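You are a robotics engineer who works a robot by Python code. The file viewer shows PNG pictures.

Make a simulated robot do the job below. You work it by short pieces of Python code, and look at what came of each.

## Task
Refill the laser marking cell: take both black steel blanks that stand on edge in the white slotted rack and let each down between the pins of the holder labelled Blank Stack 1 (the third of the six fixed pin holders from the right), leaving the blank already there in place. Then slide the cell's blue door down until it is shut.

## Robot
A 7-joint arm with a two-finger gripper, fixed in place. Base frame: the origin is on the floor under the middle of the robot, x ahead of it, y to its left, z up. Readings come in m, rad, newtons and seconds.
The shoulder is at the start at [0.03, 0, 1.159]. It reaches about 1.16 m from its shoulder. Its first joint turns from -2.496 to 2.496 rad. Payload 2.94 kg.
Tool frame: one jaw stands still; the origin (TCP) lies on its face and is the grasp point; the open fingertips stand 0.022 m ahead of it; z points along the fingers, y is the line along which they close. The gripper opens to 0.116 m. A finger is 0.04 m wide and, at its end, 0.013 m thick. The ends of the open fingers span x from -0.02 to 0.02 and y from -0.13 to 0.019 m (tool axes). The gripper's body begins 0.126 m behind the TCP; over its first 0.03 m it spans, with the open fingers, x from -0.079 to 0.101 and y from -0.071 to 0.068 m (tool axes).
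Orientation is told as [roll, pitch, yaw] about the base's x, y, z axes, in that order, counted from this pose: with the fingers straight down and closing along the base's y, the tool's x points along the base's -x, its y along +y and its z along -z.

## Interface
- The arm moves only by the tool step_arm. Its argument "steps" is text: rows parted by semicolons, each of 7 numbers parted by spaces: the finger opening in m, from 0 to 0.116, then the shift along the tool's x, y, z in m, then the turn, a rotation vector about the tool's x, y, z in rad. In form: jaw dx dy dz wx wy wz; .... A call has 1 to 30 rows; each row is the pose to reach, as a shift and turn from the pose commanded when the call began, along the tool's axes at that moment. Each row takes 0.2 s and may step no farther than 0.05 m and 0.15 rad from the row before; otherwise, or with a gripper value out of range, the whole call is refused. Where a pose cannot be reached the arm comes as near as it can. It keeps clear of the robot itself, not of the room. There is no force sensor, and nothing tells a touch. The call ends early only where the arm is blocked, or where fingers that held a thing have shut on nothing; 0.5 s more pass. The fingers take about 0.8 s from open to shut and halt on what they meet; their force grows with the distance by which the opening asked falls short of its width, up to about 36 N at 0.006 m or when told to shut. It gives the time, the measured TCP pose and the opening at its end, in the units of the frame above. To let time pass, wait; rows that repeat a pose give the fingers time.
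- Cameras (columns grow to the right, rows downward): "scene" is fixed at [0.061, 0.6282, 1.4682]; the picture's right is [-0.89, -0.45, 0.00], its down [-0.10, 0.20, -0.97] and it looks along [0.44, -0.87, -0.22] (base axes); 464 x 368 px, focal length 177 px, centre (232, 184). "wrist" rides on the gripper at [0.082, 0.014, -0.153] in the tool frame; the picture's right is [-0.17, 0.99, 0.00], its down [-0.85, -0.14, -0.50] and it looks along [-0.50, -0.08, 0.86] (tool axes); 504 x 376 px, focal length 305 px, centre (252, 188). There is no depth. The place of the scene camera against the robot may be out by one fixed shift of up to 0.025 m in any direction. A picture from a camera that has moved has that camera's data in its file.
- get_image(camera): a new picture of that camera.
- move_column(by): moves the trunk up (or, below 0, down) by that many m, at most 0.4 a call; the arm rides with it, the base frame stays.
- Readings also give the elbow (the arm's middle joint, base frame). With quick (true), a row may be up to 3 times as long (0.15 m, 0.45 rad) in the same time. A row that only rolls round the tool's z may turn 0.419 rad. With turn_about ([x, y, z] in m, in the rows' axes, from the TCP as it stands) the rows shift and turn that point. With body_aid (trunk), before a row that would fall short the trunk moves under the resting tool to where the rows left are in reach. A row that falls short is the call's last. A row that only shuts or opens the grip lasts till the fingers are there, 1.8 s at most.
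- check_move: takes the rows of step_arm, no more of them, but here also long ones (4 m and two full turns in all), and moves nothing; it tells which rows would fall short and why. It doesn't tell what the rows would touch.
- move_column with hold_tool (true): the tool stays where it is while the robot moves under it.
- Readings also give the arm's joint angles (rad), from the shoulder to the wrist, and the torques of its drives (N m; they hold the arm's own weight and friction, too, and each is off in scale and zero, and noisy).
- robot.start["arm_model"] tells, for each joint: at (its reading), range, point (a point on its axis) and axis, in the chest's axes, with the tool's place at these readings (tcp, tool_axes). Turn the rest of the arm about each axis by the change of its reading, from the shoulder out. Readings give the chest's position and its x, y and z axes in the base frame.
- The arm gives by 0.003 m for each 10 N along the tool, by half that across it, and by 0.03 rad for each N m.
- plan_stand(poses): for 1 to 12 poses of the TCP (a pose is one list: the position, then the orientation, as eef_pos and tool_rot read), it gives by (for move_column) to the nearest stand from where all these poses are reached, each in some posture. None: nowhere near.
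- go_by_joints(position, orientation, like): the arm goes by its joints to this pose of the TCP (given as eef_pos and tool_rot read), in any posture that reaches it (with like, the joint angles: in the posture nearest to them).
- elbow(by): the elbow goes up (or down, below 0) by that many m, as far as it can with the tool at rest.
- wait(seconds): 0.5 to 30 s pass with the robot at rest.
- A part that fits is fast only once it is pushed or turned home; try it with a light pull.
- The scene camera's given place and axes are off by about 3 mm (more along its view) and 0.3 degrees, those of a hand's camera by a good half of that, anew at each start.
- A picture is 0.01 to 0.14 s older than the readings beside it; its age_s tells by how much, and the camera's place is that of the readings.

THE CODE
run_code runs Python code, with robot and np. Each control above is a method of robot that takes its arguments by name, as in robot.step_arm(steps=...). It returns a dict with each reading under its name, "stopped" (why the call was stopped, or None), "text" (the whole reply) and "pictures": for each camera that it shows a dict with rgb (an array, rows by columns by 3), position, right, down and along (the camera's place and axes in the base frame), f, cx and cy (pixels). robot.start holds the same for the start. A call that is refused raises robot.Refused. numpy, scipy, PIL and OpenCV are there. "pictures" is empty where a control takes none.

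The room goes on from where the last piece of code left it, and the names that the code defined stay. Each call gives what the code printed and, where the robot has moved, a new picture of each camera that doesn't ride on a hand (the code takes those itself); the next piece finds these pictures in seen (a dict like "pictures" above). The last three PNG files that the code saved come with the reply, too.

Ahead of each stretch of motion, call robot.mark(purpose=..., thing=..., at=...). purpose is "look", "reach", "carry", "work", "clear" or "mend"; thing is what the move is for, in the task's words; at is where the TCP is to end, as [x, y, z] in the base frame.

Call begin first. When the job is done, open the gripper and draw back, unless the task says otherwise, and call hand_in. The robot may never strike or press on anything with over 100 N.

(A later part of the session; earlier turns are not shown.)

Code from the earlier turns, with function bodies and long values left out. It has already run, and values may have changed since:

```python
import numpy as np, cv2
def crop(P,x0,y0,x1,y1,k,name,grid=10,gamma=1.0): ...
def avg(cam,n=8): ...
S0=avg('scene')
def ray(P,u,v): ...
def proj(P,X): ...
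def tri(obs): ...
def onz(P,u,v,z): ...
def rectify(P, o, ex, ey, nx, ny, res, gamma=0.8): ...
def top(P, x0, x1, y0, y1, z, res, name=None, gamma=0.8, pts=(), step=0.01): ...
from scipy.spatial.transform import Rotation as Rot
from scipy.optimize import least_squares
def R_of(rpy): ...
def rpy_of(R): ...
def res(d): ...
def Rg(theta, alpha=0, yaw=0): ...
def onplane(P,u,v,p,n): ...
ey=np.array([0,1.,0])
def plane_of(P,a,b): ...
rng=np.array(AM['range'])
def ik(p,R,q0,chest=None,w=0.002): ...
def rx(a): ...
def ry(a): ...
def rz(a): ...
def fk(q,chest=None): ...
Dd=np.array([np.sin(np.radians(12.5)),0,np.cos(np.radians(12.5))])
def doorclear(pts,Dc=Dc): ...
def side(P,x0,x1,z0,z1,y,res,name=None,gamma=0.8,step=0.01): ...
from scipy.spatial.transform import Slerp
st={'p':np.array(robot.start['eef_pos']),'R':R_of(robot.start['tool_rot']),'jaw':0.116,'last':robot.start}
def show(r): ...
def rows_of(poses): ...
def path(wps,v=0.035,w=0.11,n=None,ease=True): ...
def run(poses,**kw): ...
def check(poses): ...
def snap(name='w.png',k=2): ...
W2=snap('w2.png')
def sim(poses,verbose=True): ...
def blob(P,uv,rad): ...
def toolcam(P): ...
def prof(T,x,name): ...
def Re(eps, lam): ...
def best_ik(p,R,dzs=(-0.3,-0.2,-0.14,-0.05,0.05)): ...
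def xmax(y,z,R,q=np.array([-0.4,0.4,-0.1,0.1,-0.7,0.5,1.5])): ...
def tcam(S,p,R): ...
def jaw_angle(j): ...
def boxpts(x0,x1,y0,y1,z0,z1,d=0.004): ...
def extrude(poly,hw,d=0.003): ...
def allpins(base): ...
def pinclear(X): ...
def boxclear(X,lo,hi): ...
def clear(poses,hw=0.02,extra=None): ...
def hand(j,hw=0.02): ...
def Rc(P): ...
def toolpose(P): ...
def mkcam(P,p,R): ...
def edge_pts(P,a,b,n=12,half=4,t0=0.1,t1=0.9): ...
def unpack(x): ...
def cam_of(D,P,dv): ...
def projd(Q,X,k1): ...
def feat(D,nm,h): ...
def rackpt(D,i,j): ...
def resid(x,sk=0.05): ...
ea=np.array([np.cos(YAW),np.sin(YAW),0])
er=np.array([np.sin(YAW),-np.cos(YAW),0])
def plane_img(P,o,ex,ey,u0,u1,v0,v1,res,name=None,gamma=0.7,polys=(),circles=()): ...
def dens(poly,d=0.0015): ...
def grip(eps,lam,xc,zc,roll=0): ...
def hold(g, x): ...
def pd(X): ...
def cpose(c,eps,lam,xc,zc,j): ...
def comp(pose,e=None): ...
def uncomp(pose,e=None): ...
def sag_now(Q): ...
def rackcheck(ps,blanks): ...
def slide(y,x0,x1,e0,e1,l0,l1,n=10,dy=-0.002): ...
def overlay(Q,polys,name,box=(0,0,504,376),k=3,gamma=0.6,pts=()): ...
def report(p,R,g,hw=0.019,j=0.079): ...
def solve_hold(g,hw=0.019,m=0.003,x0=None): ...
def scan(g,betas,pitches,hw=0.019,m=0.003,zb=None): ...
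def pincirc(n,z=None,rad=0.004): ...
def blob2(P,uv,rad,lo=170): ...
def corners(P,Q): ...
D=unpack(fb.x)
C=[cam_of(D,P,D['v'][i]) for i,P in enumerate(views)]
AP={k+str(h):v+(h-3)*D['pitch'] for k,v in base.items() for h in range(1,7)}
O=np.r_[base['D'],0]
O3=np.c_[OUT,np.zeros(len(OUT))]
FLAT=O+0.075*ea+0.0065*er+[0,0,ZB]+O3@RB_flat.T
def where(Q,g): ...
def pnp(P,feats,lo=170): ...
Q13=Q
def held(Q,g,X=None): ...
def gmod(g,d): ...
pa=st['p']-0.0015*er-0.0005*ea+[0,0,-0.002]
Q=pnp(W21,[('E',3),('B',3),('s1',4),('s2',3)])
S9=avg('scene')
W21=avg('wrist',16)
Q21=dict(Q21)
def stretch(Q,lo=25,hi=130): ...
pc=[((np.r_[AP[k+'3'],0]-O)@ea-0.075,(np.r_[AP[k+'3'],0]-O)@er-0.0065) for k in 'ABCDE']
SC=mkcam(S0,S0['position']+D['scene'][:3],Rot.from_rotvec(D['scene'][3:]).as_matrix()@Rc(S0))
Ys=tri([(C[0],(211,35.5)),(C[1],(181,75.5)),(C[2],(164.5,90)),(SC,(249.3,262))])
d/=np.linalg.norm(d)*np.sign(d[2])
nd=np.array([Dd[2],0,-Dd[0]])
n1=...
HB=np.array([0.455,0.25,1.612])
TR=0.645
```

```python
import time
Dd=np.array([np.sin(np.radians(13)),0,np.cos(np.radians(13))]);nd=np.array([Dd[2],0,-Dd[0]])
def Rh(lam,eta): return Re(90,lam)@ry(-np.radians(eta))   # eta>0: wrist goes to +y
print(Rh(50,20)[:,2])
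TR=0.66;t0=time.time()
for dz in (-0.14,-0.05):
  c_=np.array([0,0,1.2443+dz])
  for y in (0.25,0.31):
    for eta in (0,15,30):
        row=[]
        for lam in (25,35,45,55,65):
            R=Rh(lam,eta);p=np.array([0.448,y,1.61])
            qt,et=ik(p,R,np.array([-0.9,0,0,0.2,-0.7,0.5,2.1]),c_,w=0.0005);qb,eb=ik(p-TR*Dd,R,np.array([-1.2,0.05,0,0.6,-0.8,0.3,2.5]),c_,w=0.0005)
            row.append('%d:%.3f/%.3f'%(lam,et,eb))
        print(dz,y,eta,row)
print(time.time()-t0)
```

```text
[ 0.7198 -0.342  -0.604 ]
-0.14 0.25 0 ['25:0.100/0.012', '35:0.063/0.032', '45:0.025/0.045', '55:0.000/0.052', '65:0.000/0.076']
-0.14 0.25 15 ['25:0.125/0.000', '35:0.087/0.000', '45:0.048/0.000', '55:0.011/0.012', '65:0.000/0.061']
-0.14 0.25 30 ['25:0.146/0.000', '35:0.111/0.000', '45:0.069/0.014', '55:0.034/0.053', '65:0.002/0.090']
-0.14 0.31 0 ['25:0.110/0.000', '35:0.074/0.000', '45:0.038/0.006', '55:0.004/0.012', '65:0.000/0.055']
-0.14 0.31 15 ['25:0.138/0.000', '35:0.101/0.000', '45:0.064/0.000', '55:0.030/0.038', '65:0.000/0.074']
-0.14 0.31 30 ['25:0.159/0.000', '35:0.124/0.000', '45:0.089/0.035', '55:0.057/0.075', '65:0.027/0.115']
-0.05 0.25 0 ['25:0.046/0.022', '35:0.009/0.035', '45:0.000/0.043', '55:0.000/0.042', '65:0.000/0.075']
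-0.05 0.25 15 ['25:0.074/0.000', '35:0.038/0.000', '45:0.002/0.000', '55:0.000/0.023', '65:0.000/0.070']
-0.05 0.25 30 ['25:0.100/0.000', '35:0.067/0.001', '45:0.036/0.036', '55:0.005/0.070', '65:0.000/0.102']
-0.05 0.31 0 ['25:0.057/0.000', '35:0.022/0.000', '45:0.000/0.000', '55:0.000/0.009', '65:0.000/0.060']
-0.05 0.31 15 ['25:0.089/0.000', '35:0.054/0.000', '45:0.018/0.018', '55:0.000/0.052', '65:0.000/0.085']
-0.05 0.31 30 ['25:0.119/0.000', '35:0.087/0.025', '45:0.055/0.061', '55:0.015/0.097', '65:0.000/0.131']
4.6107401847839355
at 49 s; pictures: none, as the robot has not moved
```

```python
RH=Rh(42,7);YH=0.295
c_=np.array([0,0,1.2443-0.02])
for p,qs in ((np.array([0.39,YH+0.01,1.685]),[-0.9,0,0,0.2,-0.7,0.5,2.1]),(np.array([0.462,YH,1.625]),[-0.9,0,0,0.2,-0.7,0.5,2.1]),(np.array([0.455,YH,1.615])-0.675*Dd,[-1.2,0.05,0,0.6,-0.8,0.3,2.5])):
    print(ik(p,RH,np.array(qs),c_,w=0.0005))
print(robot.plan_stand(poses=[list(p)+list(rpy_of(RH)) for p in ([0.39,YH+0.01,1.685],[0.465,YH,1.63],np.array([0.455,YH,1.615])-0.3*Dd,np.array([0.455,YH,1.615])-0.675*Dd)])['text'])
ps=path([(st['p']+[0,-0.0005,0.147],st['R'],0.096)],v=0.028);o=sim(ps);clear([uncomp(p) for p in ps],hw=0.017)
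run(ps);W22=snap('w1.png');Q22=pnp(W22,[('A',4),('E',3),('D',3),('B',3),('s1',4),('s2',3),('s1',3)])
plane_img(stretch(Q22,10,160),O+0.075*ea+0.0065*er+[0,0,0.9325],ea,er,-0.1,0.02,-0.01,0.075,0.0001,'a.png',circles=pc,gamma=0.6)
sl=Slerp([0,1],Rot.from_matrix([st['R'],RH]))
ps=path([([0.47,0.235,1.17],sl(0.45).as_matrix(),0.07),([0.38,0.28,1.26],RH,0.055)],v=0.036)
o=sim(ps);clear(ps);r=robot.check_move(steps=rows_of(ps));print(r['text'])
mind=min(pinclear(p+hand(j)['moving']@R.T)[0] for p,R,j in ps)
if o[:,0].min()>0.08 and mind>0.01 and 'every row' in r['text']:
    robot.mark(purpose='reach',thing="handle of the cell's blue door",at=[0.455,YH,1.615])
    run(ps);W23=snap('w2.png')
```

```text
(array([-1.1537,  0.0987, -0.0504,  0.0937, -0.7829,  0.6807,  2.2652]), np.float64(0.036515807060804685))
(array([-1.0831,  0.1512, -0.0035,  0.0549, -0.801 ,  0.6807,  2.1701]), np.float64(2.9423831123485677e-05))
(array([-1.3541,  0.2853, -0.5357,  0.6075,  0.7144,  0.0436,  3.002 ]), np.float64(5.258530758981467e-06))
by: 0.2
door clearance arm axis 0.095 box 0.19 ik err 0.0 q [-0.4519  0.1213  0.1679  0.3756 -0.2037  0.3284  1.72  ]
{'fixed-pin': (0.0021, 'B3', 0), 'moving-pin': (0.0053, 'C3', 0), 'body-pin': (0.0159, 'D2', 0)}
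t 51.5 stopped None pos [0.5558 0.1957 1.1207] err [-0.0012 -0.0012  0.0013] rot err [-0.002   0.0025 -0.0052] jaw 0.0961
  q [-0.461, 0.115, 0.178, 0.377, -0.23, 0.332, 1.738] tq [0.5, -13.7, -3.3, -6.02, 0.18, -0.12, -0.03] chest [0.0018, -0.0003, 1.1036]
pnp [ 0.0008 -0.0002 -0.0007 -0.0006 -0.0003 -0.0003] {'A4': [0.1, 0.1], 'E3': [-0.0, 0.0], 'D3': [0.1, -0.2], 'B3': [-0.1, -0.0], 's14': [0.0, 0.2], 's23': [0.1, -0.0], 's13': [-0.1, 0.1]}
door clearance arm axis 0.103 box 0.095 ik err 0.0 q [-0.9411 -0.0177 -0.2721  0.4504 -0.149   0.3621  2.6665]
{'moving-pin': (0.0274, 'C3', 0)}
every row is in reach
t 54.4 stopped None pos [0.3774 0.2791 1.2611] err [-0.0026 -0.0009  0.0011] rot err [-0.0015 -0.0021  0.002 ] jaw 0.057
  q [-0.841, -0.035, -0.374, 0.447, 0.115, 0.36, 2.491] tq [0.37, -8.88, 2.81, -5.28, -1.62, -0.3, -0.05] chest [0.0008, 0.001, 1.1046]
at 54 s; pictures: scene, w1.png, a.png, w2.png
```

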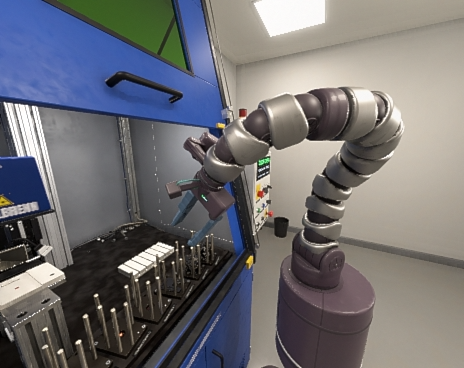

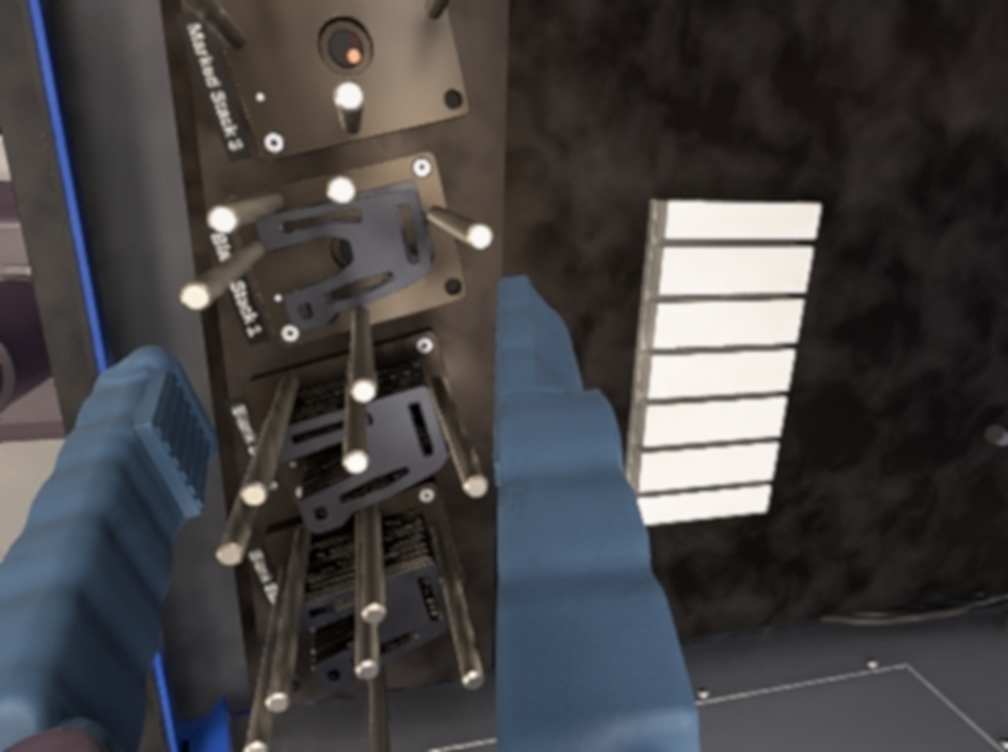

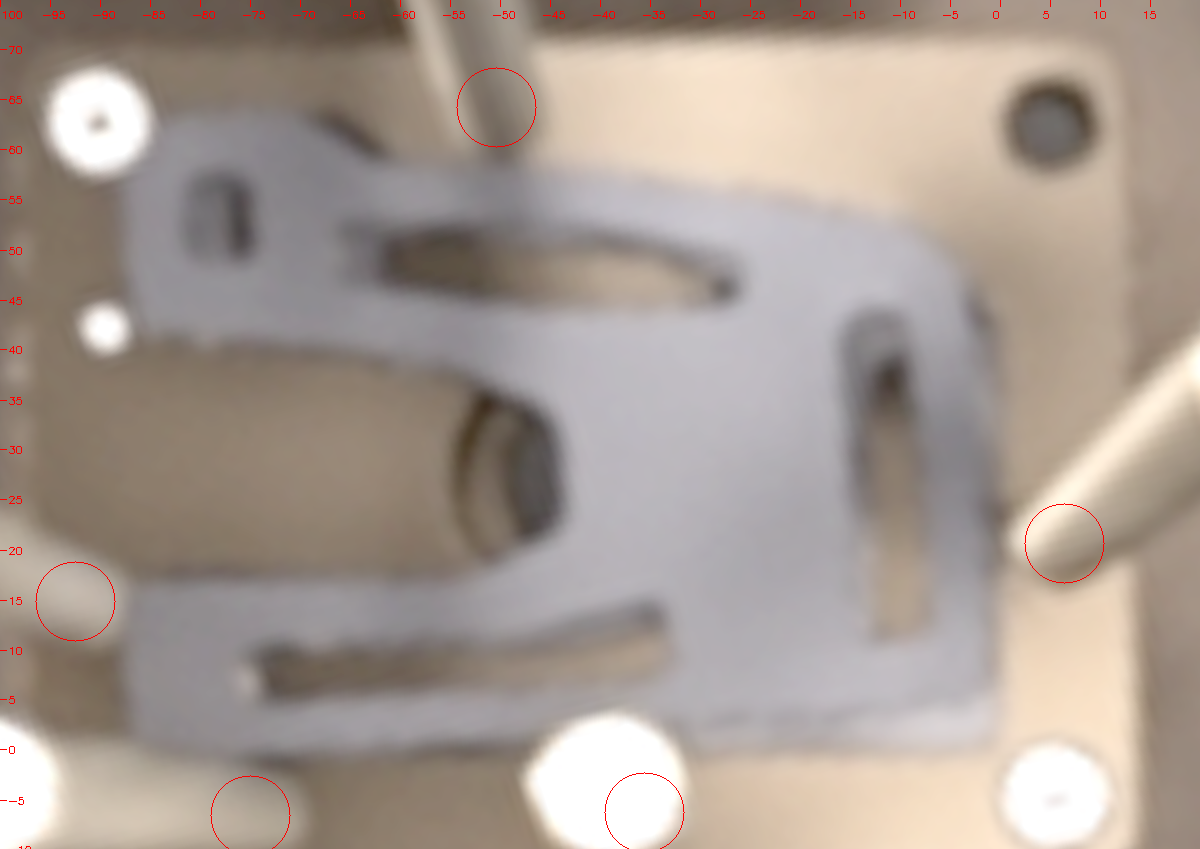

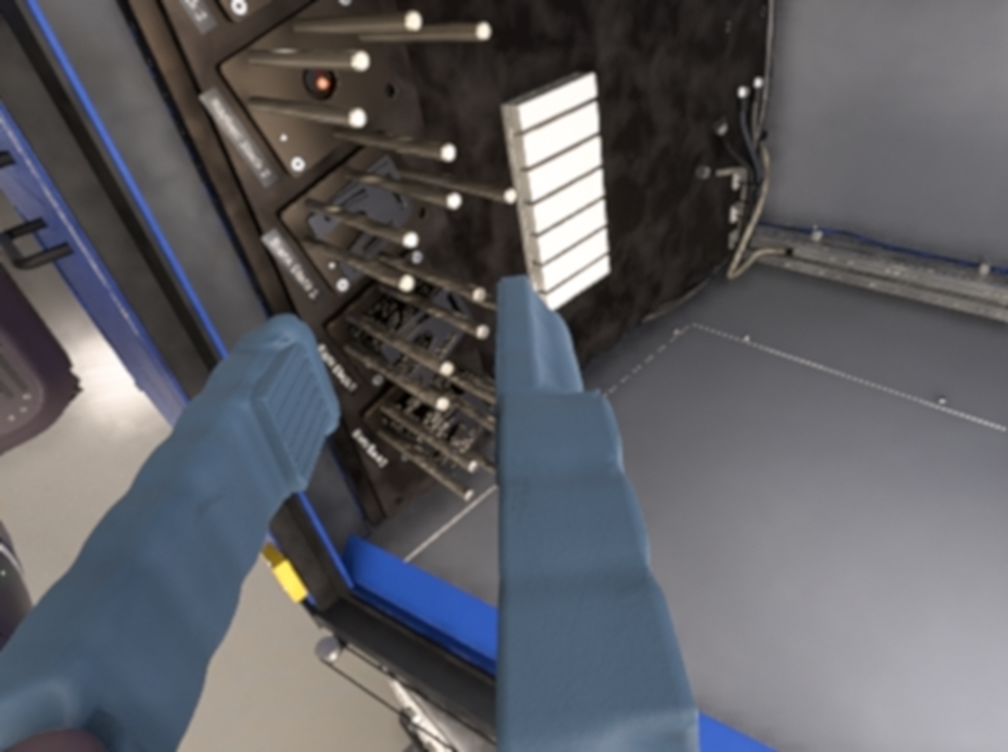

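```python
Q23=pnp(W23,[('A',4),('E',3),('D',3),('C',3),('C',4),('D',4),('s1',4),('s1',3)])
plane_img(stretch(Q23,10,140),O+0.075*ea+0.0065*er+[0,0,0.9325],ea,er,-0.1,0.02,-0.01,0.075,0.0001,'a.png',circles=pc,gamma=0.6,polys=[(O3@rz(np.radians(3.1)).T)[:,:2]+[-0.001,0.0043]])
def long_rows(wps): return rows_of(wps)
HB=np.array([0.449,YH,1.611])
for up in (0.14,0.17,0.2):
  for lam,eta in ((42,7),(42,0),(46,7)):
    R=Rh(lam,eta);sh=np.array([0,0,-up]);G=HB-R@np.array([0,-0.01,-0.004])
    w=[(HB-R@np.array([0,0.03,0.05])+sh,R,0.055),(HB-R@np.array([0,-0.025,0.05])+sh,R,0.055),(G+sh,R,0.055),(G-0.68*Dd+sh,R,0.055),(G-0.66*Dd+sh+R@np.array([0,0.01,-0.08]),R,0.055)]
    print(up,lam,eta,robot.check_move(steps=rows_of(w))['text'])
# sill top / seal
for nm,a,b,P in (('W2 sill front edge',(200,100),(450,50),C[2]),):pass
crop(W2,90,60,260,160,7,'b.png',gamma=0.6)
```

```text
pnp [ 0.0012 -0.0002 -0.0003 -0.0001 -0.0005  0.0001] {'A4': [0.0, -0.0], 'E3': [-0.2, 0.0], 'D3': [0.0, -0.2], 'C3': [0.0, -0.0], 'C4': [0.1, -0.0], 'D4': [-0.0, 0.1], 's14': [0.2, 0.1], 's13': [-0.0, -0.1]}
0.14 42 7 would fall short: row 2 (row 2: joint 6 at its end (1 is at the shoulder); short by 0.028 m and 0.0 rad; another posture of the arm reaches the last pose; with body_aid the robot looks for a place from which the rows are in reach)
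0.14 42 0 would fall short: row 4, 5 (row 4: joint 4, 7 at its end (1 is at the shoulder); short by 0.197 m and 0.017 rad; the last pose is in reach with the trunk moved by -0.15 m; with body_aid the robot looks for a place from which the rows are in reach)
0.14 46 7 every row is in reach
0.17 42 7 every row is in reach
0.17 42 0 would fall short: row 4, 5 (row 4: joint 4, 7 at its end (1 is at the shoulder); short by 0.231 m and 0.0 rad; the last pose is in reach with the trunk moved by 0.1 m; with body_aid the robot looks for a place from which the rows are in reach)
0.17 46 7 would fall short: row 4 (row 4: joint 3, 7 at its end (1 is at the shoulder); short by 0.025 m and 0.0 rad; another posture of the arm reaches the last pose; with body_aid the robot looks for a place from which the rows are in reach)
0.2 42 7 would fall short: row 4 (row 4: joint 3, 7 at its end (1 is at the shoulder); short by 0.013 m and 0.0 rad; another posture of the arm reaches the last pose; with body_aid the robot looks for a place from which the rows are in reach)
0.2 42 0 would fall short: row 4, 5 (row 4: joint 4, 7 at its end (1 is at the shoulder); short by 0.256 m and 0.0 rad; the last pose is in reach with the trunk moved by 0.05 m; with body_aid the robot looks for a place from which the rows are in reach)
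0.2 46 7 would fall short: row 4, 5 (row 4: joint 3, 7 at its end (1 is at the shoulder); short by 0.051 m and 0.017 rad; another posture of the arm reaches the last pose; with body_aid the robot looks for a place from which the rows are in reach)
at 54 s; pictures: scene, a.png, b.png
```

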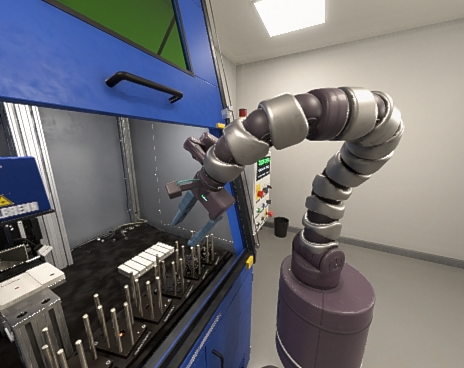

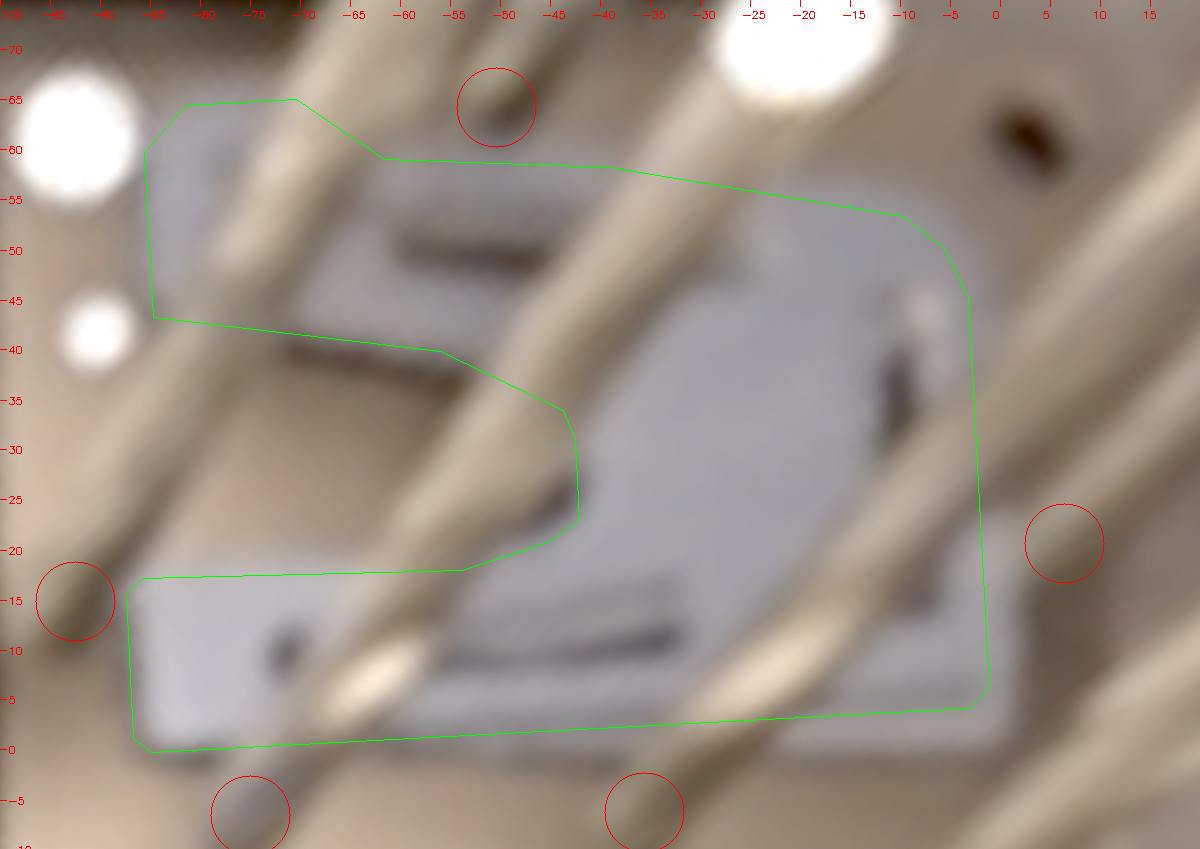

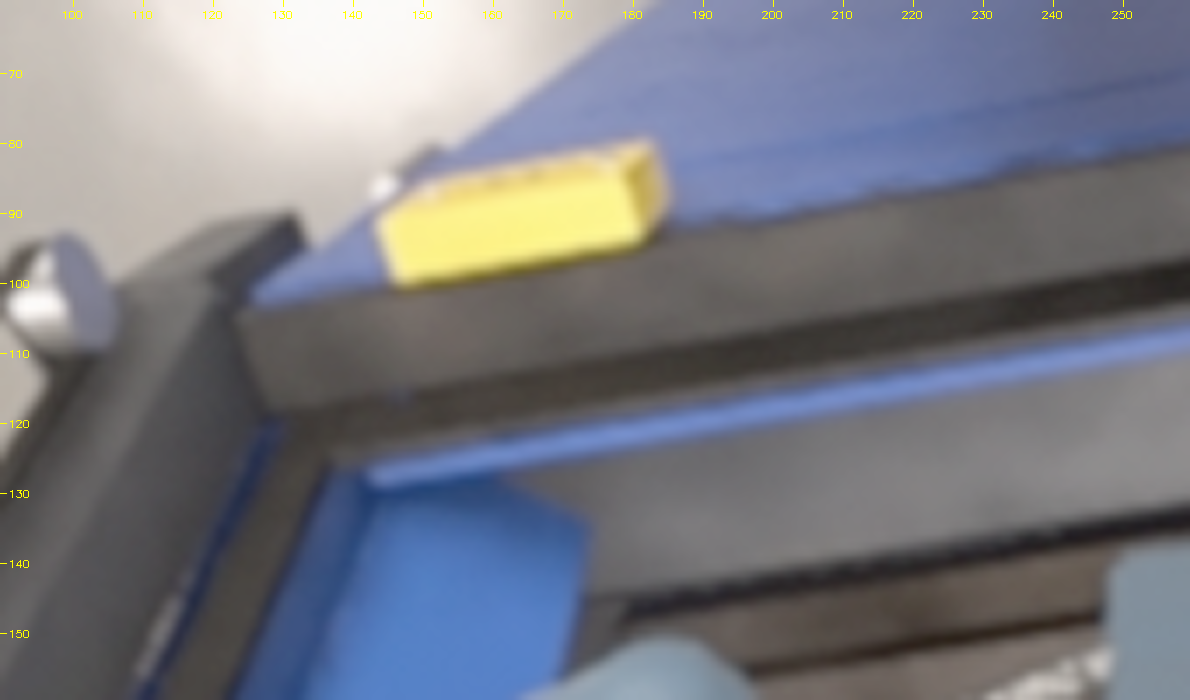

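```python
print('ledge front corner',*tri([(C[2],(123.5,104.5)),(C[1],(148,87.5)),(C[0],(181.5,47))]))
print('yellow top back',*tri([(C[2],(146,100)),(C[1],(166.3,82.5)),(C[0],(198.3,42.5))]))
def track(q,poses,c_):
    out=[]
    for p,R in poses:
        q0_=q.copy()
        def r(q):
            P,Rr,_=fk(q,c_);return np.r_[P-p,0.3*Rot.from_matrix(Rr@R.T).as_rotvec(),0.003*(q-q0_)]
        f=least_squares(r,np.clip(q,rng[:,0]+1e-4,rng[:,1]-1e-4),bounds=(rng[:,0],rng[:,1]));q=f.x;out.append(np.r_[q,np.linalg.norm(f.fun[:6])])
    return np.array(out)
qn=np.array(st['last']['joint angles'])
for up,lam,eta,yh in ((0.17,42,7,0.295),(0.19,42,13,0.295),(0.18,42,15,0.27),(0.22,37,12,0.295),(0.24,34,15,0.28),(0.19,41,20,0.255)):
    R=Rh(lam,eta);c_=np.array([0,0,1.1046+up]);HBx=np.array([0.449,yh,1.611]);G=HBx-R@np.array([0,-0.01,-0.004]);pre=HBx-R@np.array([0,-0.025,0.05]);p_=st['p']+[0,0,up]
    a=track(qn,[(p_+(pre-p_)*t,R) for t in np.linspace(0,1,10)],c_);b=track(a[-1,:7],[(G-s*Dd,R) for s in np.linspace(0,0.69,24)],c_)
    sh=np.array([0,0,-up]);w=[(HBx-R@np.array([0,0.03,0.05])+sh,R,0.055),(pre+sh,R,0.055),(G+sh,R,0.055),(G-0.70*Dd+sh,R,0.055)]
    print(up,lam,eta,yh,'pre',a[-1].round(2),'\n   end',b[-1].round(2),'max step',np.abs(np.diff(b[:,:7],axis=0)).max(0).round(2),robot.check_move(steps=rows_of(w))['text'][:110])
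```

```text
ledge front corner [ 0.3339 -0.1978  0.8939] [array([0.5, 1.1]), array([ 0.2, -0.5]), array([-0.5, -0.3])]
yellow top back [ 0.332  -0.1589  0.8926] [array([0.2, 0.2]), array([0. , 0.1]), array([-0.2, -0.2])]
0.17 42 7 0.295 pre [-0.55  0.11 -0.21  0.07 -0.23  0.68  2.25  0.  ] 
   end [-1.26  0.35 -0.63  0.58  0.89  0.03  3.    0.  ] max step [0.05 0.03 0.04 0.05 0.1  0.04 0.04] every row is in reach
0.19 42 13 0.295 pre [-0.93  0.14 -0.11  0.1  -0.62  0.68  2.32  0.  ] 
   end [-1.2   0.35 -0.63  0.57  0.85  0.05  3.    0.03] max step [0.03 0.03 0.05 0.05 0.1  0.04 0.08] would fall short: row 4 (row 4: joint 3, 7 at its end (1 is at the shoulder); short by 0.087 m and 0.017 rad; 
0.18 42 15 0.27 pre [-0.98  0.13 -0.08  0.11 -0.7   0.68  2.3   0.  ] 
   end [-1.22  0.35 -0.63  0.57  0.86  0.07  3.    0.02] max step [0.03 0.03 0.06 0.05 0.11 0.03 0.09] would fall short: row 2, 4 (row 2: joint 6 at its end (1 is at the shoulder); short by 0.005 m and 0.0 rad; an
0.22 37 12 0.295 pre [-0.79  0.14 -0.13  0.1  -0.44  0.68  2.31  0.  ] 
   end [-1.09  0.36 -0.63  0.54  0.78  0.04  3.    0.02] max step [0.03 0.03 0.05 0.05 0.1  0.04 0.06] would fall short: row 4 (row 4: joint 3, 7 at its end (1 is at the shoulder); short by 0.052 m and 0.017 rad; 
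0.24 34 15 0.28 pre [-0.91  0.14 -0.07  0.12 -0.57  0.68  2.32  0.  ] 
   end [-1.01  0.37 -0.63  0.53  0.73  0.05  3.    0.02] max step [0.04 0.03 0.06 0.04 0.1  0.04 0.07] would fall short: row 4 (row 4: joint 3, 7 at its end (1 is at the shoulder); short by 0.057 m and 0.0 rad; an
0.19 41 20 0.255 pre [-0.96  0.13 -0.09  0.13 -0.72  0.68  2.33  0.01] 
   end [-1.16  0.35 -0.63  0.56  0.83  0.09  3.    0.03] max step [0.02 0.03 0.06 0.05 0.11 0.03 0.09] would fall short: row 2, 4 (row 2: joint 6 at its end (1 is at the shoulder); short by 0.028 m and 0.0 rad; an
at 54 s; pictures: scene
```

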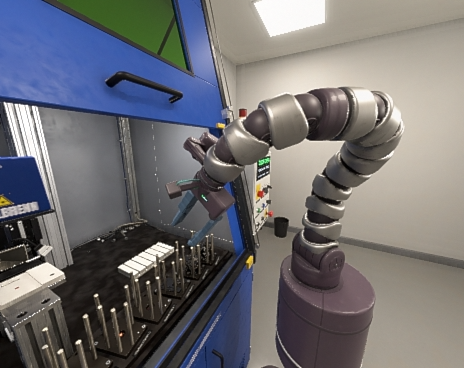

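```python
BT=np.array([0,-0.01,-0.005])
for up,l0,l1,eta,yh in ((0.0,66,32,4,0.29),(0.0,66,36,8,0.28),(0.07,56,30,4,0.29),(0.07,56,35,8,0.29),(0.0,66,30,10,0.255)):
    R=Rh(l0,eta);c_=np.array([0,0,1.1046+up]);HBx=np.array([0.451,yh,1.611]);pre=HBx-R@np.array([0,-0.025,0.055]);p_=st['p']+[0,0,up];sl=Slerp([0,1],Rot.from_matrix([st['R'],R]))
    a=track(qn,[(p_+(pre-p_)*t,sl(t).as_matrix()) for t in np.linspace(0,1,10)],c_)
    PP=[(HBx-0.68*t*Dd-Rh(l0+(l1-l0)*t,eta)@BT,Rh(l0+(l1-l0)*t,eta)) for t in np.linspace(0,1,20)]
    b=track(a[-1,:7],PP,c_)
    sh=np.array([0,0,-up]);w=[(pre+sh,R,0.055)]+[(p+sh,R_,0.055) for p,R_ in PP]
    print(up,l0,l1,eta,yh,'pre',a[-1].round(2),'\n   end',b[-1].round(2),'max step',np.abs(np.diff(b[:,:7],axis=0)).max(0).round(2),robot.check_move(steps=rows_of(w))['text'][:110])
```

```text
0.0 66 32 4 0.29 pre [-0.57  0.12 -0.24 -0.03 -0.51  0.68  2.11  0.  ] 
   end [-1.24  0.13 -0.33  0.63  0.17  0.07  2.93  0.  ] max step [0.05 0.03 0.02 0.06 0.04 0.04 0.07] every row is in reach
0.0 66 36 8 0.28 pre [-0.89  0.15 -0.17 -0.02 -0.89  0.68  2.07  0.  ] 
   end [-1.3   0.14 -0.38  0.62  0.23  0.1   3.    0.  ] max step [0.03 0.03 0.04 0.06 0.1  0.03 0.11] every row is in reach
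0.07 56 30 4 0.29 pre [-0.48  0.09 -0.24  0.02 -0.27  0.67  2.19  0.  ] 
   end [-1.22  0.2  -0.33  0.63  0.37  0.01  2.81  0.  ] max step [0.06 0.03 0.02 0.06 0.04 0.04 0.05] every row is in reach
0.07 56 35 8 0.29 pre [-1.04  0.14 -0.1   0.04 -0.87  0.68  2.17  0.  ] 
   end [-1.27  0.22 -0.41  0.61  0.36  0.05  3.    0.  ] max step [0.03 0.03 0.05 0.06 0.11 0.04 0.11] every row is in reach
0.0 66 30 10 0.255 pre [-0.68  0.12 -0.22 -0.   -0.69  0.68  2.1   0.  ] 
   end [-1.2   0.13 -0.3   0.62  0.04  0.11  3.    0.  ] max step [0.04 0.03 0.01 0.06 0.05 0.03 0.08] every row is in reach
at 54 s; pictures: scene
```

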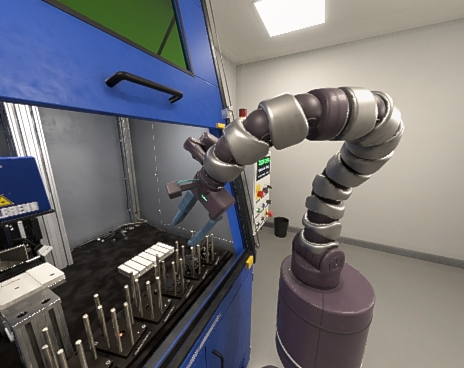

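```python
L0,L1,ETA=54,31,5
r=robot.move_column(by=0.10);st['p']=st['p']+[0,0,0.10];show(r)
ps=path([([0.388,0.293,1.632],Rh(L0,ETA),0.055)],v=0.04);o=sim(ps);r=robot.check_move(steps=rows_of(ps));print(r['text'])
if 'every row' in r['text']:
    run(ps);W24=snap('w1.png');Q24=cam_of(D,W24,np.zeros(6));print(sag_now(Q24))
    def handle(c,y0=0.152,y1=0.346,so=0.052):
        c=np.array(c);return np.array([[c[0],y0,c[2]]+so*nd,[c[0],y0,c[2]],[c[0],y1,c[2]],[c[0],y1,c[2]]+so*nd])
    overlay(Q24,[handle([0.454,0,1.6125])],'a.png',k=2)
```

```text
t 56.2 stopped None pos [0.3774 0.2786 1.3606] err [-0.0026 -0.0014  0.0006] rot err [-0.0035 -0.002   0.002 ] jaw 0.057
  q [-0.852, -0.033, -0.363, 0.447, 0.087, 0.36, 2.51] tq [0.69, -8.07, 2.82, -4.02, -1.72, -0.31, -0.06] chest [0.0011, 0.0011, 1.2038]
door clearance arm axis 0.097 box 0.122 ik err 0.0 q [-0.6205  0.0142 -0.2513  0.1743 -0.2079  0.5808  2.3294]
every row is in reach
t 59.3 stopped None pos [0.3859 0.2952 1.6327] err [-0.0021  0.0022  0.0007] rot err [0.0033 0.0011 0.0004] jaw 0.057
  q [-0.553, 0.005, -0.271, 0.171, -0.133, 0.581, 2.314] tq [0.41, -7.06, 5.23, -5.86, -2.01, -0.72, 0.01] chest [0.0012, 0.0012, 1.2038]
[-0.0028  0.0018 -0.001   0.0024  0.0007  0.0004]
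at 59 s; pictures: scene, w1.png, a.png
```

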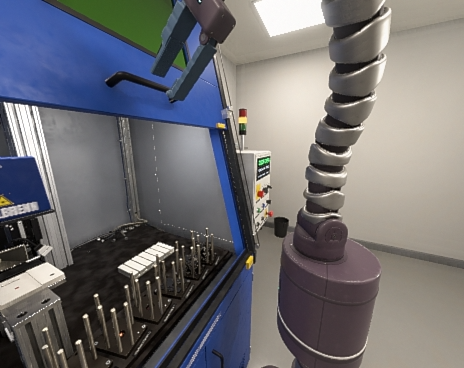

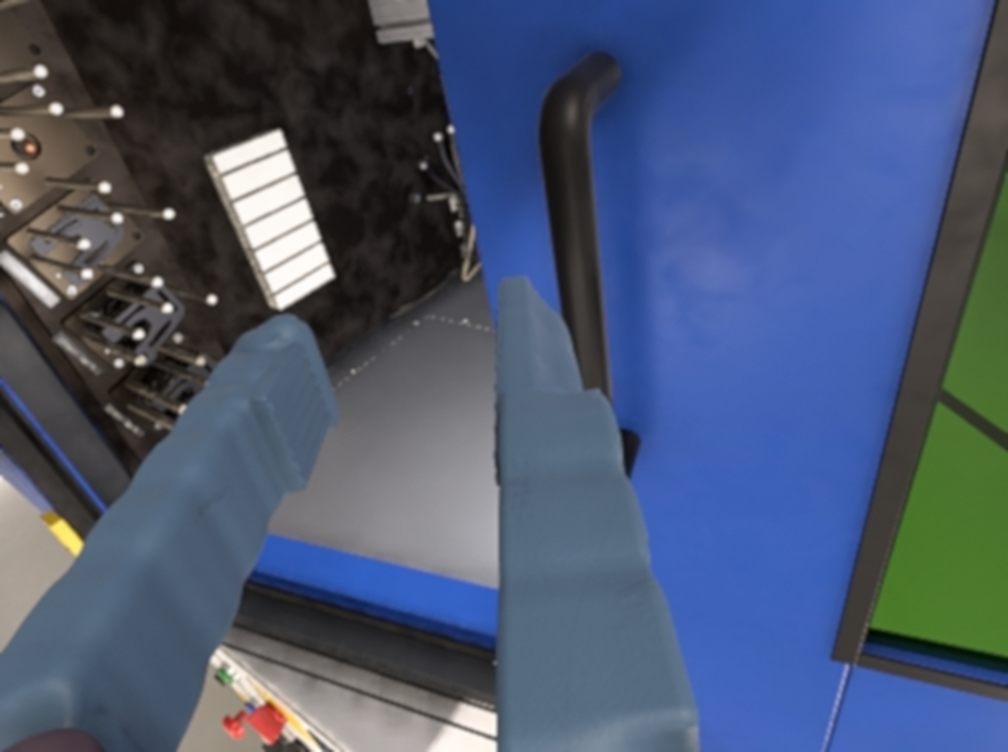

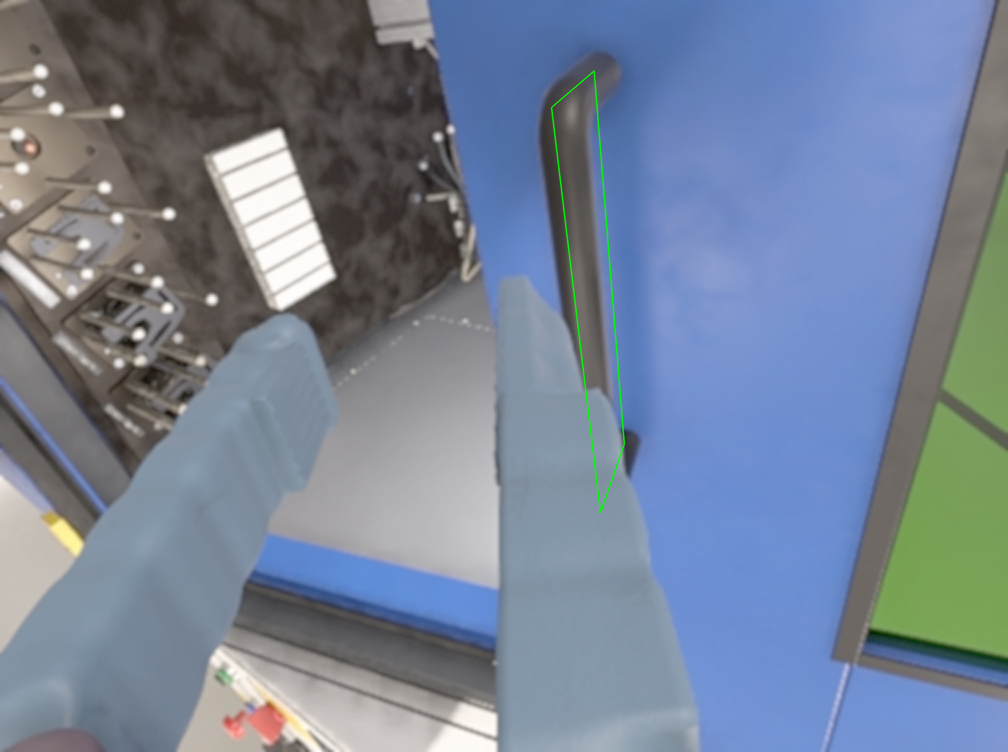

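```python
def line_y(obs):
    def r(x):
        o=[]
        for P,uv in obs:
            a,b=proj(P,np.array([[x[0],0.2,x[1]],[x[0],0.3,x[1]]]));d=(b-a)/np.linalg.norm(b-a);w=np.array(uv)-a;o.append(d[0]*w[1]-d[1]*w[0])
        return o
    f=least_squares(r,[0.46,1.6]);return np.array([f.x[0],0,f.x[1]]),f.fun
eL=edge_pts(W24,(270.5,75),(278.5,145),6);eR=edge_pts(W24,(295.5,75),(302,145),6);mid=0.5*(eL+eR)
sU=edge_pts(S0,(130,73),(174,89),6,2.5);sL=edge_pts(S0,(128,80),(173,94),6,2.5);sm=0.5*(sU+sL)
bar,e=line_y([(Q24,m) for m in mid]+[(SC,m) for m in sm]);print('bar',bar,e)
o1,n1=plane_of(Q24,eL[0],eL[-1]);o2,n2=plane_of(Q24,eR[0],eR[-1]);bb=bar+[0,0.3,0];print('radius',abs((bb-o1)@n1),abs((bb-o2)@n2))
edge,e=line_y([(Q24,(217,25)),(Q24,(243,155)),(SC,(0,96)),(SC,(120,113.5))]);print('door edge',edge,e)
wc=tri([(Q24,(416.5,329)),(SC,(193.5,76))]);print('window corner',wc);hl=tri([(Q24,(300,36)),(SC,(108,83))]);print('handle foot',hl,'standoff',(hl[0]-bar)@nd,(edge-bar)@nd)
v=edge-np.array([0.3339,0,0.8939]);print('slope',np.degrees(np.arctan2(v[0],v[2])),np.linalg.norm(v))
for P,a,b in ((Q24,(417,325),(497,10)),(C[2],(138,127),(118,160)),(C[0],(184,63),(101,375)),(Q23,(178,293),(245,335))):
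    e_=edge_pts(P,a,b,8,3);o1,n1=plane_of(P,e_[0],e_[-1]);d=np.cross(n1,ey);d/=np.linalg.norm(d)*np.sign(d[2]);print('slope',np.degrees(np.arctan2(d[0],d[2])),n1)
HB=bar+[0,0.287,0]
SAG=np.array([-0.0025,0.001,0,0.002,0.0007,0.0004]);R=Rh(L0,ETA)
ps=path([comp((HB-R@np.array([0,-0.022,0.045]),R,0.055)),comp((HB-R@np.array([0,-0.021,0.012]),R,0.055)),comp((HB-R@np.array([0,-0.012,-0.005]),R,0.055))],v=0.018)
for p,R_,j in ps:
    X=uncomp((p,R_,j))[0]+np.vstack(list(hand(j).values()))@R_.T;print(round(np.linalg.norm((X-bar)[:,[0,2]],axis=1).min(),4),round(((edge-X)@nd).min(),4),end=' | ')
check(ps)
```

```text
bar [0.4586 0.     1.6124] [ 0.1729  0.0578  0.0197 -0.0408 -0.0699 -0.163   0.0379 -0.0046  0.1677  0.0351  0.0889 -0.3633]
radius 0.008085541124848938 0.00801014136179126
door edge [0.4905 0.     1.5339] [ 0.7982 -1.0198 -0.053   0.0843]
window corner (array([ 0.5278, -0.0006,  1.722 ]), [array([-0. , -0.8]), array([ 0.2, -0.1])])
handle foot (array([0.5096, 0.3445, 1.6012]), [array([ 0.2, -0.4]), array([0.2, 0.1])]) standoff 0.05221516643112663 0.04877768098450515
slope 13.751664903026484 0.6588589369499845
slope -88.44418123385093 [ 0.0272 -0.0047  0.9996]
slope 9.871759869013063 [-0.6969 -0.7069  0.1213]
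slope 14.323412585457138 [-0.5152 -0.8469  0.1315]
slope 9.028135515627696 [-0.9494 -0.2755  0.1508]
0.0468 0.0943 | 0.0426 0.0856 | 0.0365 0.0742 | 0.0321 0.0623 | 0.0292 0.05 | 0.0241 0.0357 | 0.0203 0.0235 | 0.015 0.0159 | 0.012 0.013 | every row is in reach
at 59 s; pictures: scene
```

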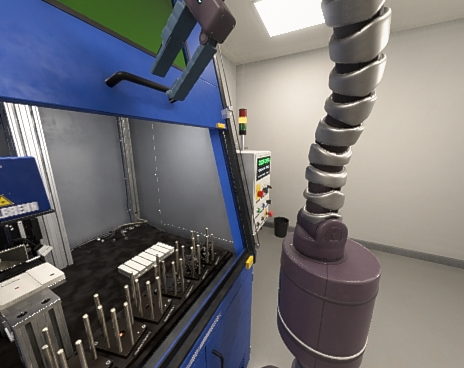

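```python
Dd=np.array([np.sin(np.radians(13.3)),0,np.cos(np.radians(13.3))]);nd=np.array([Dd[2],0,-Dd[0]]);BT=np.array([0,-0.008,-0.004])
ps=path([comp((HB-R@np.array([0,-0.021,0.045]),R,0.055)),comp((HB-R@np.array([0,-0.019,0.012]),R,0.052)),comp((HB-R@np.array([0,-0.0092,-0.004]),R,0.04))],v=0.018)
run(ps);W25=snap(None);Q=cam_of(D,W25,np.zeros(6));print(sag_now(Q),'bar in tool',Q['R'].T@(HB-Q['tcp']))
b_=Q['R'].T@(HB-Q['tcp'])
if np.linalg.norm((b_-BT)[1:])<0.005:
    run([(st['p'],st['R'],0.022),(st['p'],st['R'],0.0125)])
W26=snap('w1.png');S26=avg('scene');crop(S26,90,0,220,120,8,'a.png',gamma=0.7)
```

```text
t 61.3 stopped None pos [0.4674 0.2849 1.6206] err [-0.0023 -0.0008  0.0031] rot err [-0.0033 -0.0066 -0.0047] jaw 0.0394
  q [-0.485, 0.035, -0.239, 0.18, -0.178, 0.529, 2.272] tq [-0.08, -0.67, 4.11, 5.64, -0.31, 4.55, -0.01] chest [0.0013, 0.001, 1.204]
[-0.0033 -0.0009  0.0016 -0.0028 -0.0065 -0.0037] bar in tool [ 0.002  -0.01   -0.0026]
t 62.5 stopped None pos [0.4677 0.2848 1.6195] err [-0.002  -0.0009  0.002 ] rot err [-0.0017  0.0013 -0.0012] jaw 0.0142
  q [-0.487, 0.037, -0.234, 0.176, -0.178, 0.532, 2.265] tq [0.68, 0.58, 4.21, -1.06, -0.83, 3.55, -0.17] chest [0.0014, 0.0011, 1.2039]
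at 63 s; pictures: scene, w1.png, a.png
```

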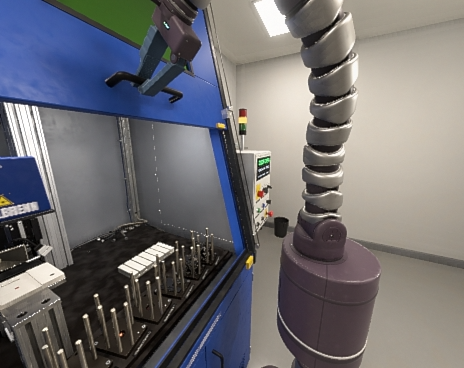

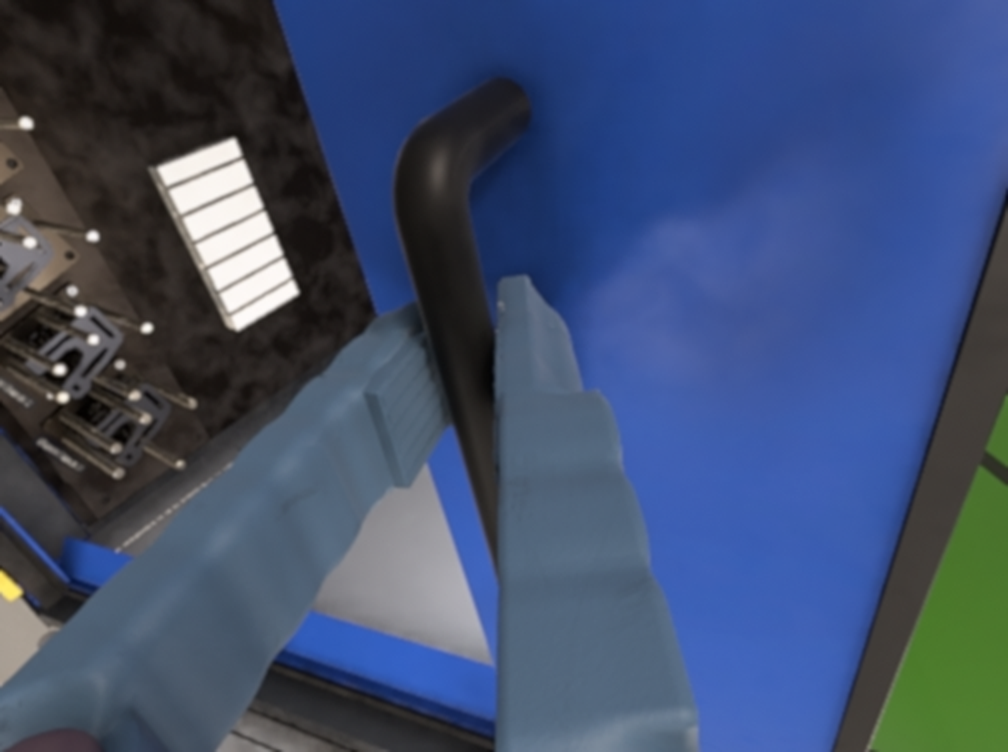

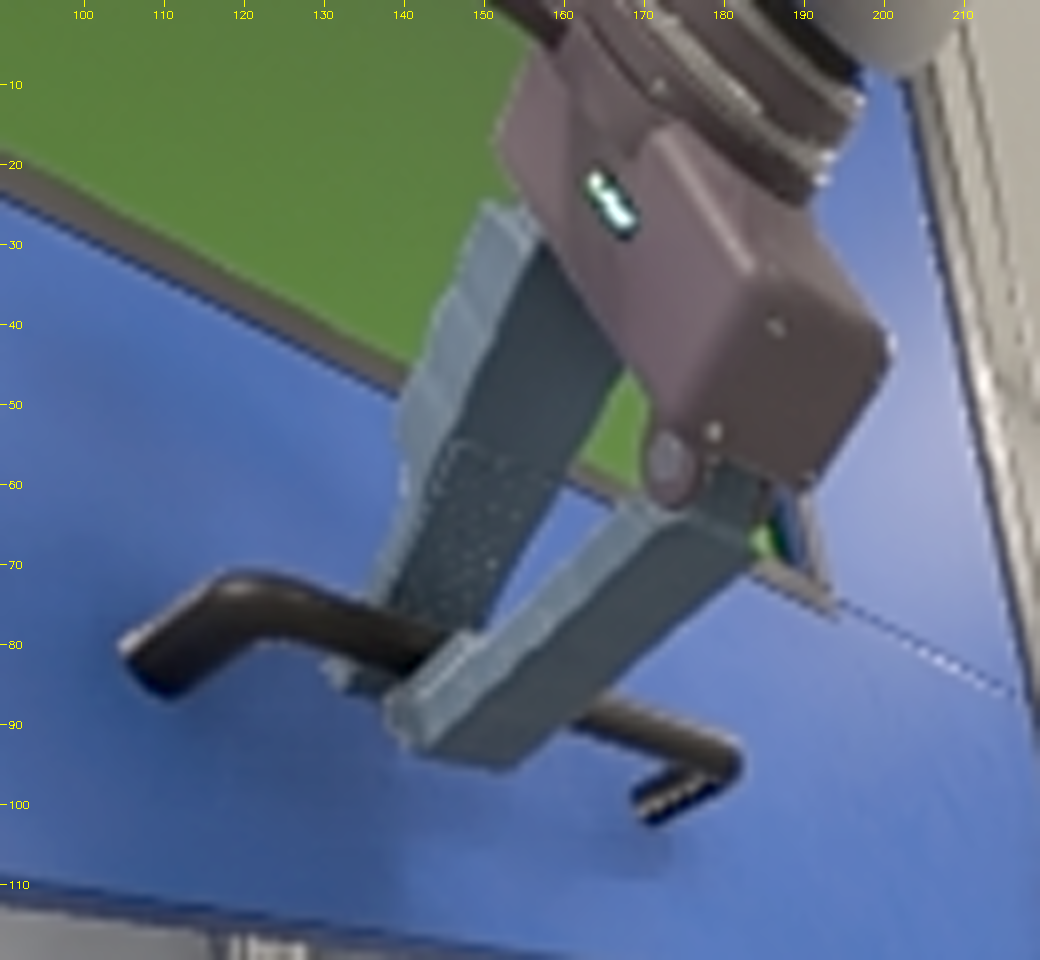

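```python
Pb0=st['p']+st['R']@BT;Rc0=st['R']@Rh(L0,ETA).T;TR=0.657;corr=np.zeros(3)
def dpose(s,c=None,j=0.0125):
    R_=Rc0@Rh(L0+(L1-L0)*min(s/0.62,1),ETA);return Pb0-s*Dd+(corr if c is None else c)-R_@BT,R_,j
def bar_in_tool(P):
    Q=cam_of(D,P,np.zeros(6));T=toolcam(Q)
    a=edge_pts(P,(199,110),(207,145),6,7);b=edge_pts(P,(235.5,108),(243,143),6,7)
    o1,n1=plane_of(T,a[0],a[-1]);o2,n2=plane_of(T,b[0],b[-1]);dv=Q['R'].T@ey
    def r(x):
        c=np.array([0,x[0],x[1]]);o=[]
        for pts in (a,b):
            for uv in pts:
                oo,dd_=ray(T,*uv);n=np.cross(dd_,dv);n/=np.linalg.norm(n);o.append(abs((c-oo)@n)-0.008)
        return o
    f=least_squares(r,[-0.008,-0.004],x_scale=0.001);w=Q['tcp']+Q['R']@np.r_[0,f.x]
    print('bar in tool',f.x,'rms',np.sqrt(np.mean(f.fun**2)).round(5),'world',w,'travel %.4f normal %.4f'%((HB-w)@Dd,(w-HB)@nd));return w
w0=bar_in_tool(W26)
robot.mark(purpose='work',thing="the cell's blue door, slid down by its handle",at=[round(float(v),3) for v in dpose(TR)[0]])
r=run([dpose(s) for s in (0.003,0.007,0.012)]);W27=snap(None);w1=bar_in_tool(W27)
if (w0-w1)@Dd>0.006 and not r['stopped']:
    ss=0.012+np.cumsum([0.008,0.016]+[0.025]*11+[0.016,0.008])
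    r=run([dpose(s) for s in ss]);s_now=ss[-1];W28=snap('w1.png');w2=bar_in_tool(W28);print(s_now)
```

```text
bar in tool [-0.0089 -0.0084] rms 9e-05 world [0.4555 0.2862 1.6161] travel -0.0029 normal -0.0038
t 63.6 stopped None pos [0.4662 0.2856 1.6097] err [-0.0008 -0.0001  0.0039] rot err [ 0.0004 -0.0047  0.0027] jaw 0.0142
  q [-0.496, 0.028, -0.239, 0.195, -0.164, 0.517, 2.278] tq [-0.2, 0.71, 3.86, 9.83, 0.22, 7.99, 0.04] chest [0.0011, 0.0004, 1.204]
bar in tool [-0.0088 -0.0086] rms 0.00011 world [0.4532 0.2862 1.6065] travel 0.0069 normal -0.0039
t 67.0 stopped None pos [0.3949 0.2859 1.295 ] err [0.0015 0.0003 0.0053] rot err [ 0.0029 -0.0049  0.0035] jaw 0.0128
  q [-0.911, -0.012, -0.379, 0.503, 0.134, 0.272, 2.55] tq [-1.72, -0.44, 5.53, 5.83, 1.36, 6.66, 0.18] chest [0.0023, 0.0014, 1.2035]
bar in tool [-0.0081 -0.0165] rms 0.00023 world [0.3776 0.287  1.3007] travel 0.3220 normal -0.0071
0.335
at 67 s; pictures: scene, w1.png
```

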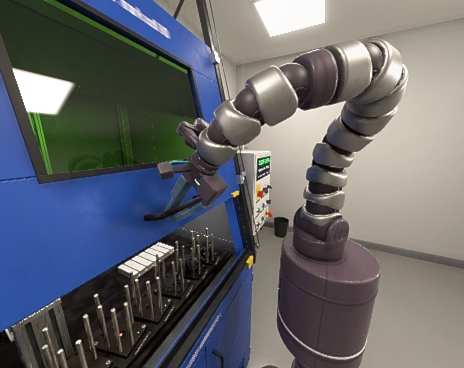

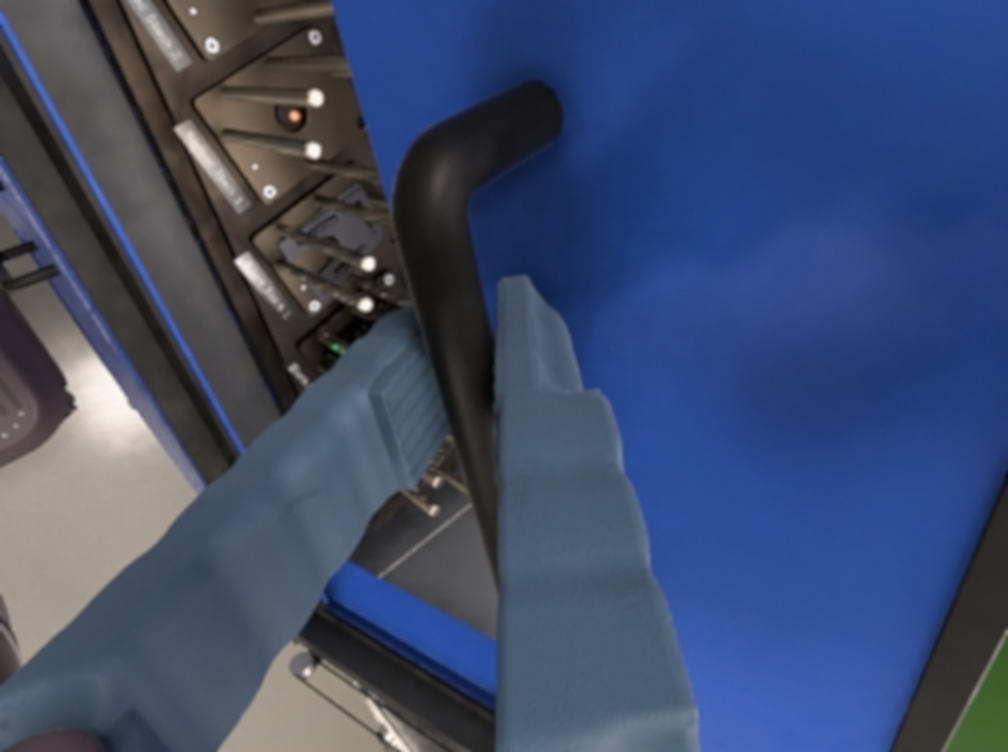

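```python
S28=avg('scene');Q28=pnp(W28,[('D',3),('C',3),('C',4),('D',4),('s1',4),('s1',3),('s1',5)]);print(sag_now(Q28))
crop(S28,130,170,270,280,9,'a.png',gamma=0.6,grid=5)
Q26=cam_of(D,W26,np.zeros(6))
ew=edge_pts(W28,(168,5),(192,97),8,4);es=edge_pts(S28,(20,321),(200,215),12,4)
edge2,e=line_y([(Q28,m) for m in ew]+[(SC,m) for m in es]);print('edge',edge2,e)
print('foot (y known)',onplane(Q26,252,52,[0,0.3445,0],ey),onplane(Q28,268,55,[0,0.3445,0],ey))
def yellow(S,u,v,r=7):
    im=S['rgb'].astype(float)[v-r:v+r,u-r:u+r];m=np.clip((im[...,0]-im[...,2]-20)/60,0,1);J,I=np.mgrid[v-r:v+r,u-r:u+r];return (m*I).sum()/m.sum(),(m*J).sum()/m.sum()
ya=yellow(S0,220,125);yb=yellow(S28,236,194);A_=onplane(SC,*ya,[0,-0.1305,0],ey);B_=onplane(SC,*yb,[0,-0.1305,0],ey);v=A_-B_;print(ya,yb,A_,B_,np.degrees(np.arctan2(v[0],v[2])),np.linalg.norm(v))
v=edge-edge2;print(np.degrees(np.arctan2(v[0],v[2])),np.linalg.norm(v),'left',np.linalg.norm(edge2-[0.3339,0,0.8939]))
```

```text
pnp [ 0.0009  0.0003 -0.0018 -0.0007 -0.0008 -0.0001] {'D3': [0.0, -0.3], 'C3': [-0.2, -0.2], 'C4': [-0.2, -0.1], 'D4': [-0.1, 0.1], 's14': [0.2, 0.0], 's13': [0.0, 0.0], 's15': [0.4, 0.3]}
[ 0.0022  0.0002  0.0024  0.002  -0.006   0.0037]
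edge [0.4185 0.     1.209 ] [ 0.1679  0.1036 -0.5601  0.1355  0.0746  0.1031 -0.0211 -0.0026  0.3109  0.4422  1.3489  1.152   1.2279  1.1015 -1.8357 -1.6749 -1.8848 -1.0838  0.6201
 -1.7057]
foot (y known) [0.5091 0.3445 1.6015] [0.4308 0.3445 1.2819]
(np.float64(220.35922865013774), np.float64(125.55371900826445)) (np.float64(235.2953754351069), np.float64(193.80755842864247)) [ 0.4856 -0.1305  1.5456] [ 0.4061 -0.1305  1.2247] 13.917720544485572 0.3305937107089844
12.497303595383231 0.33276653865611505 left 0.3262534765270989
at 67 s; pictures: a.png
```

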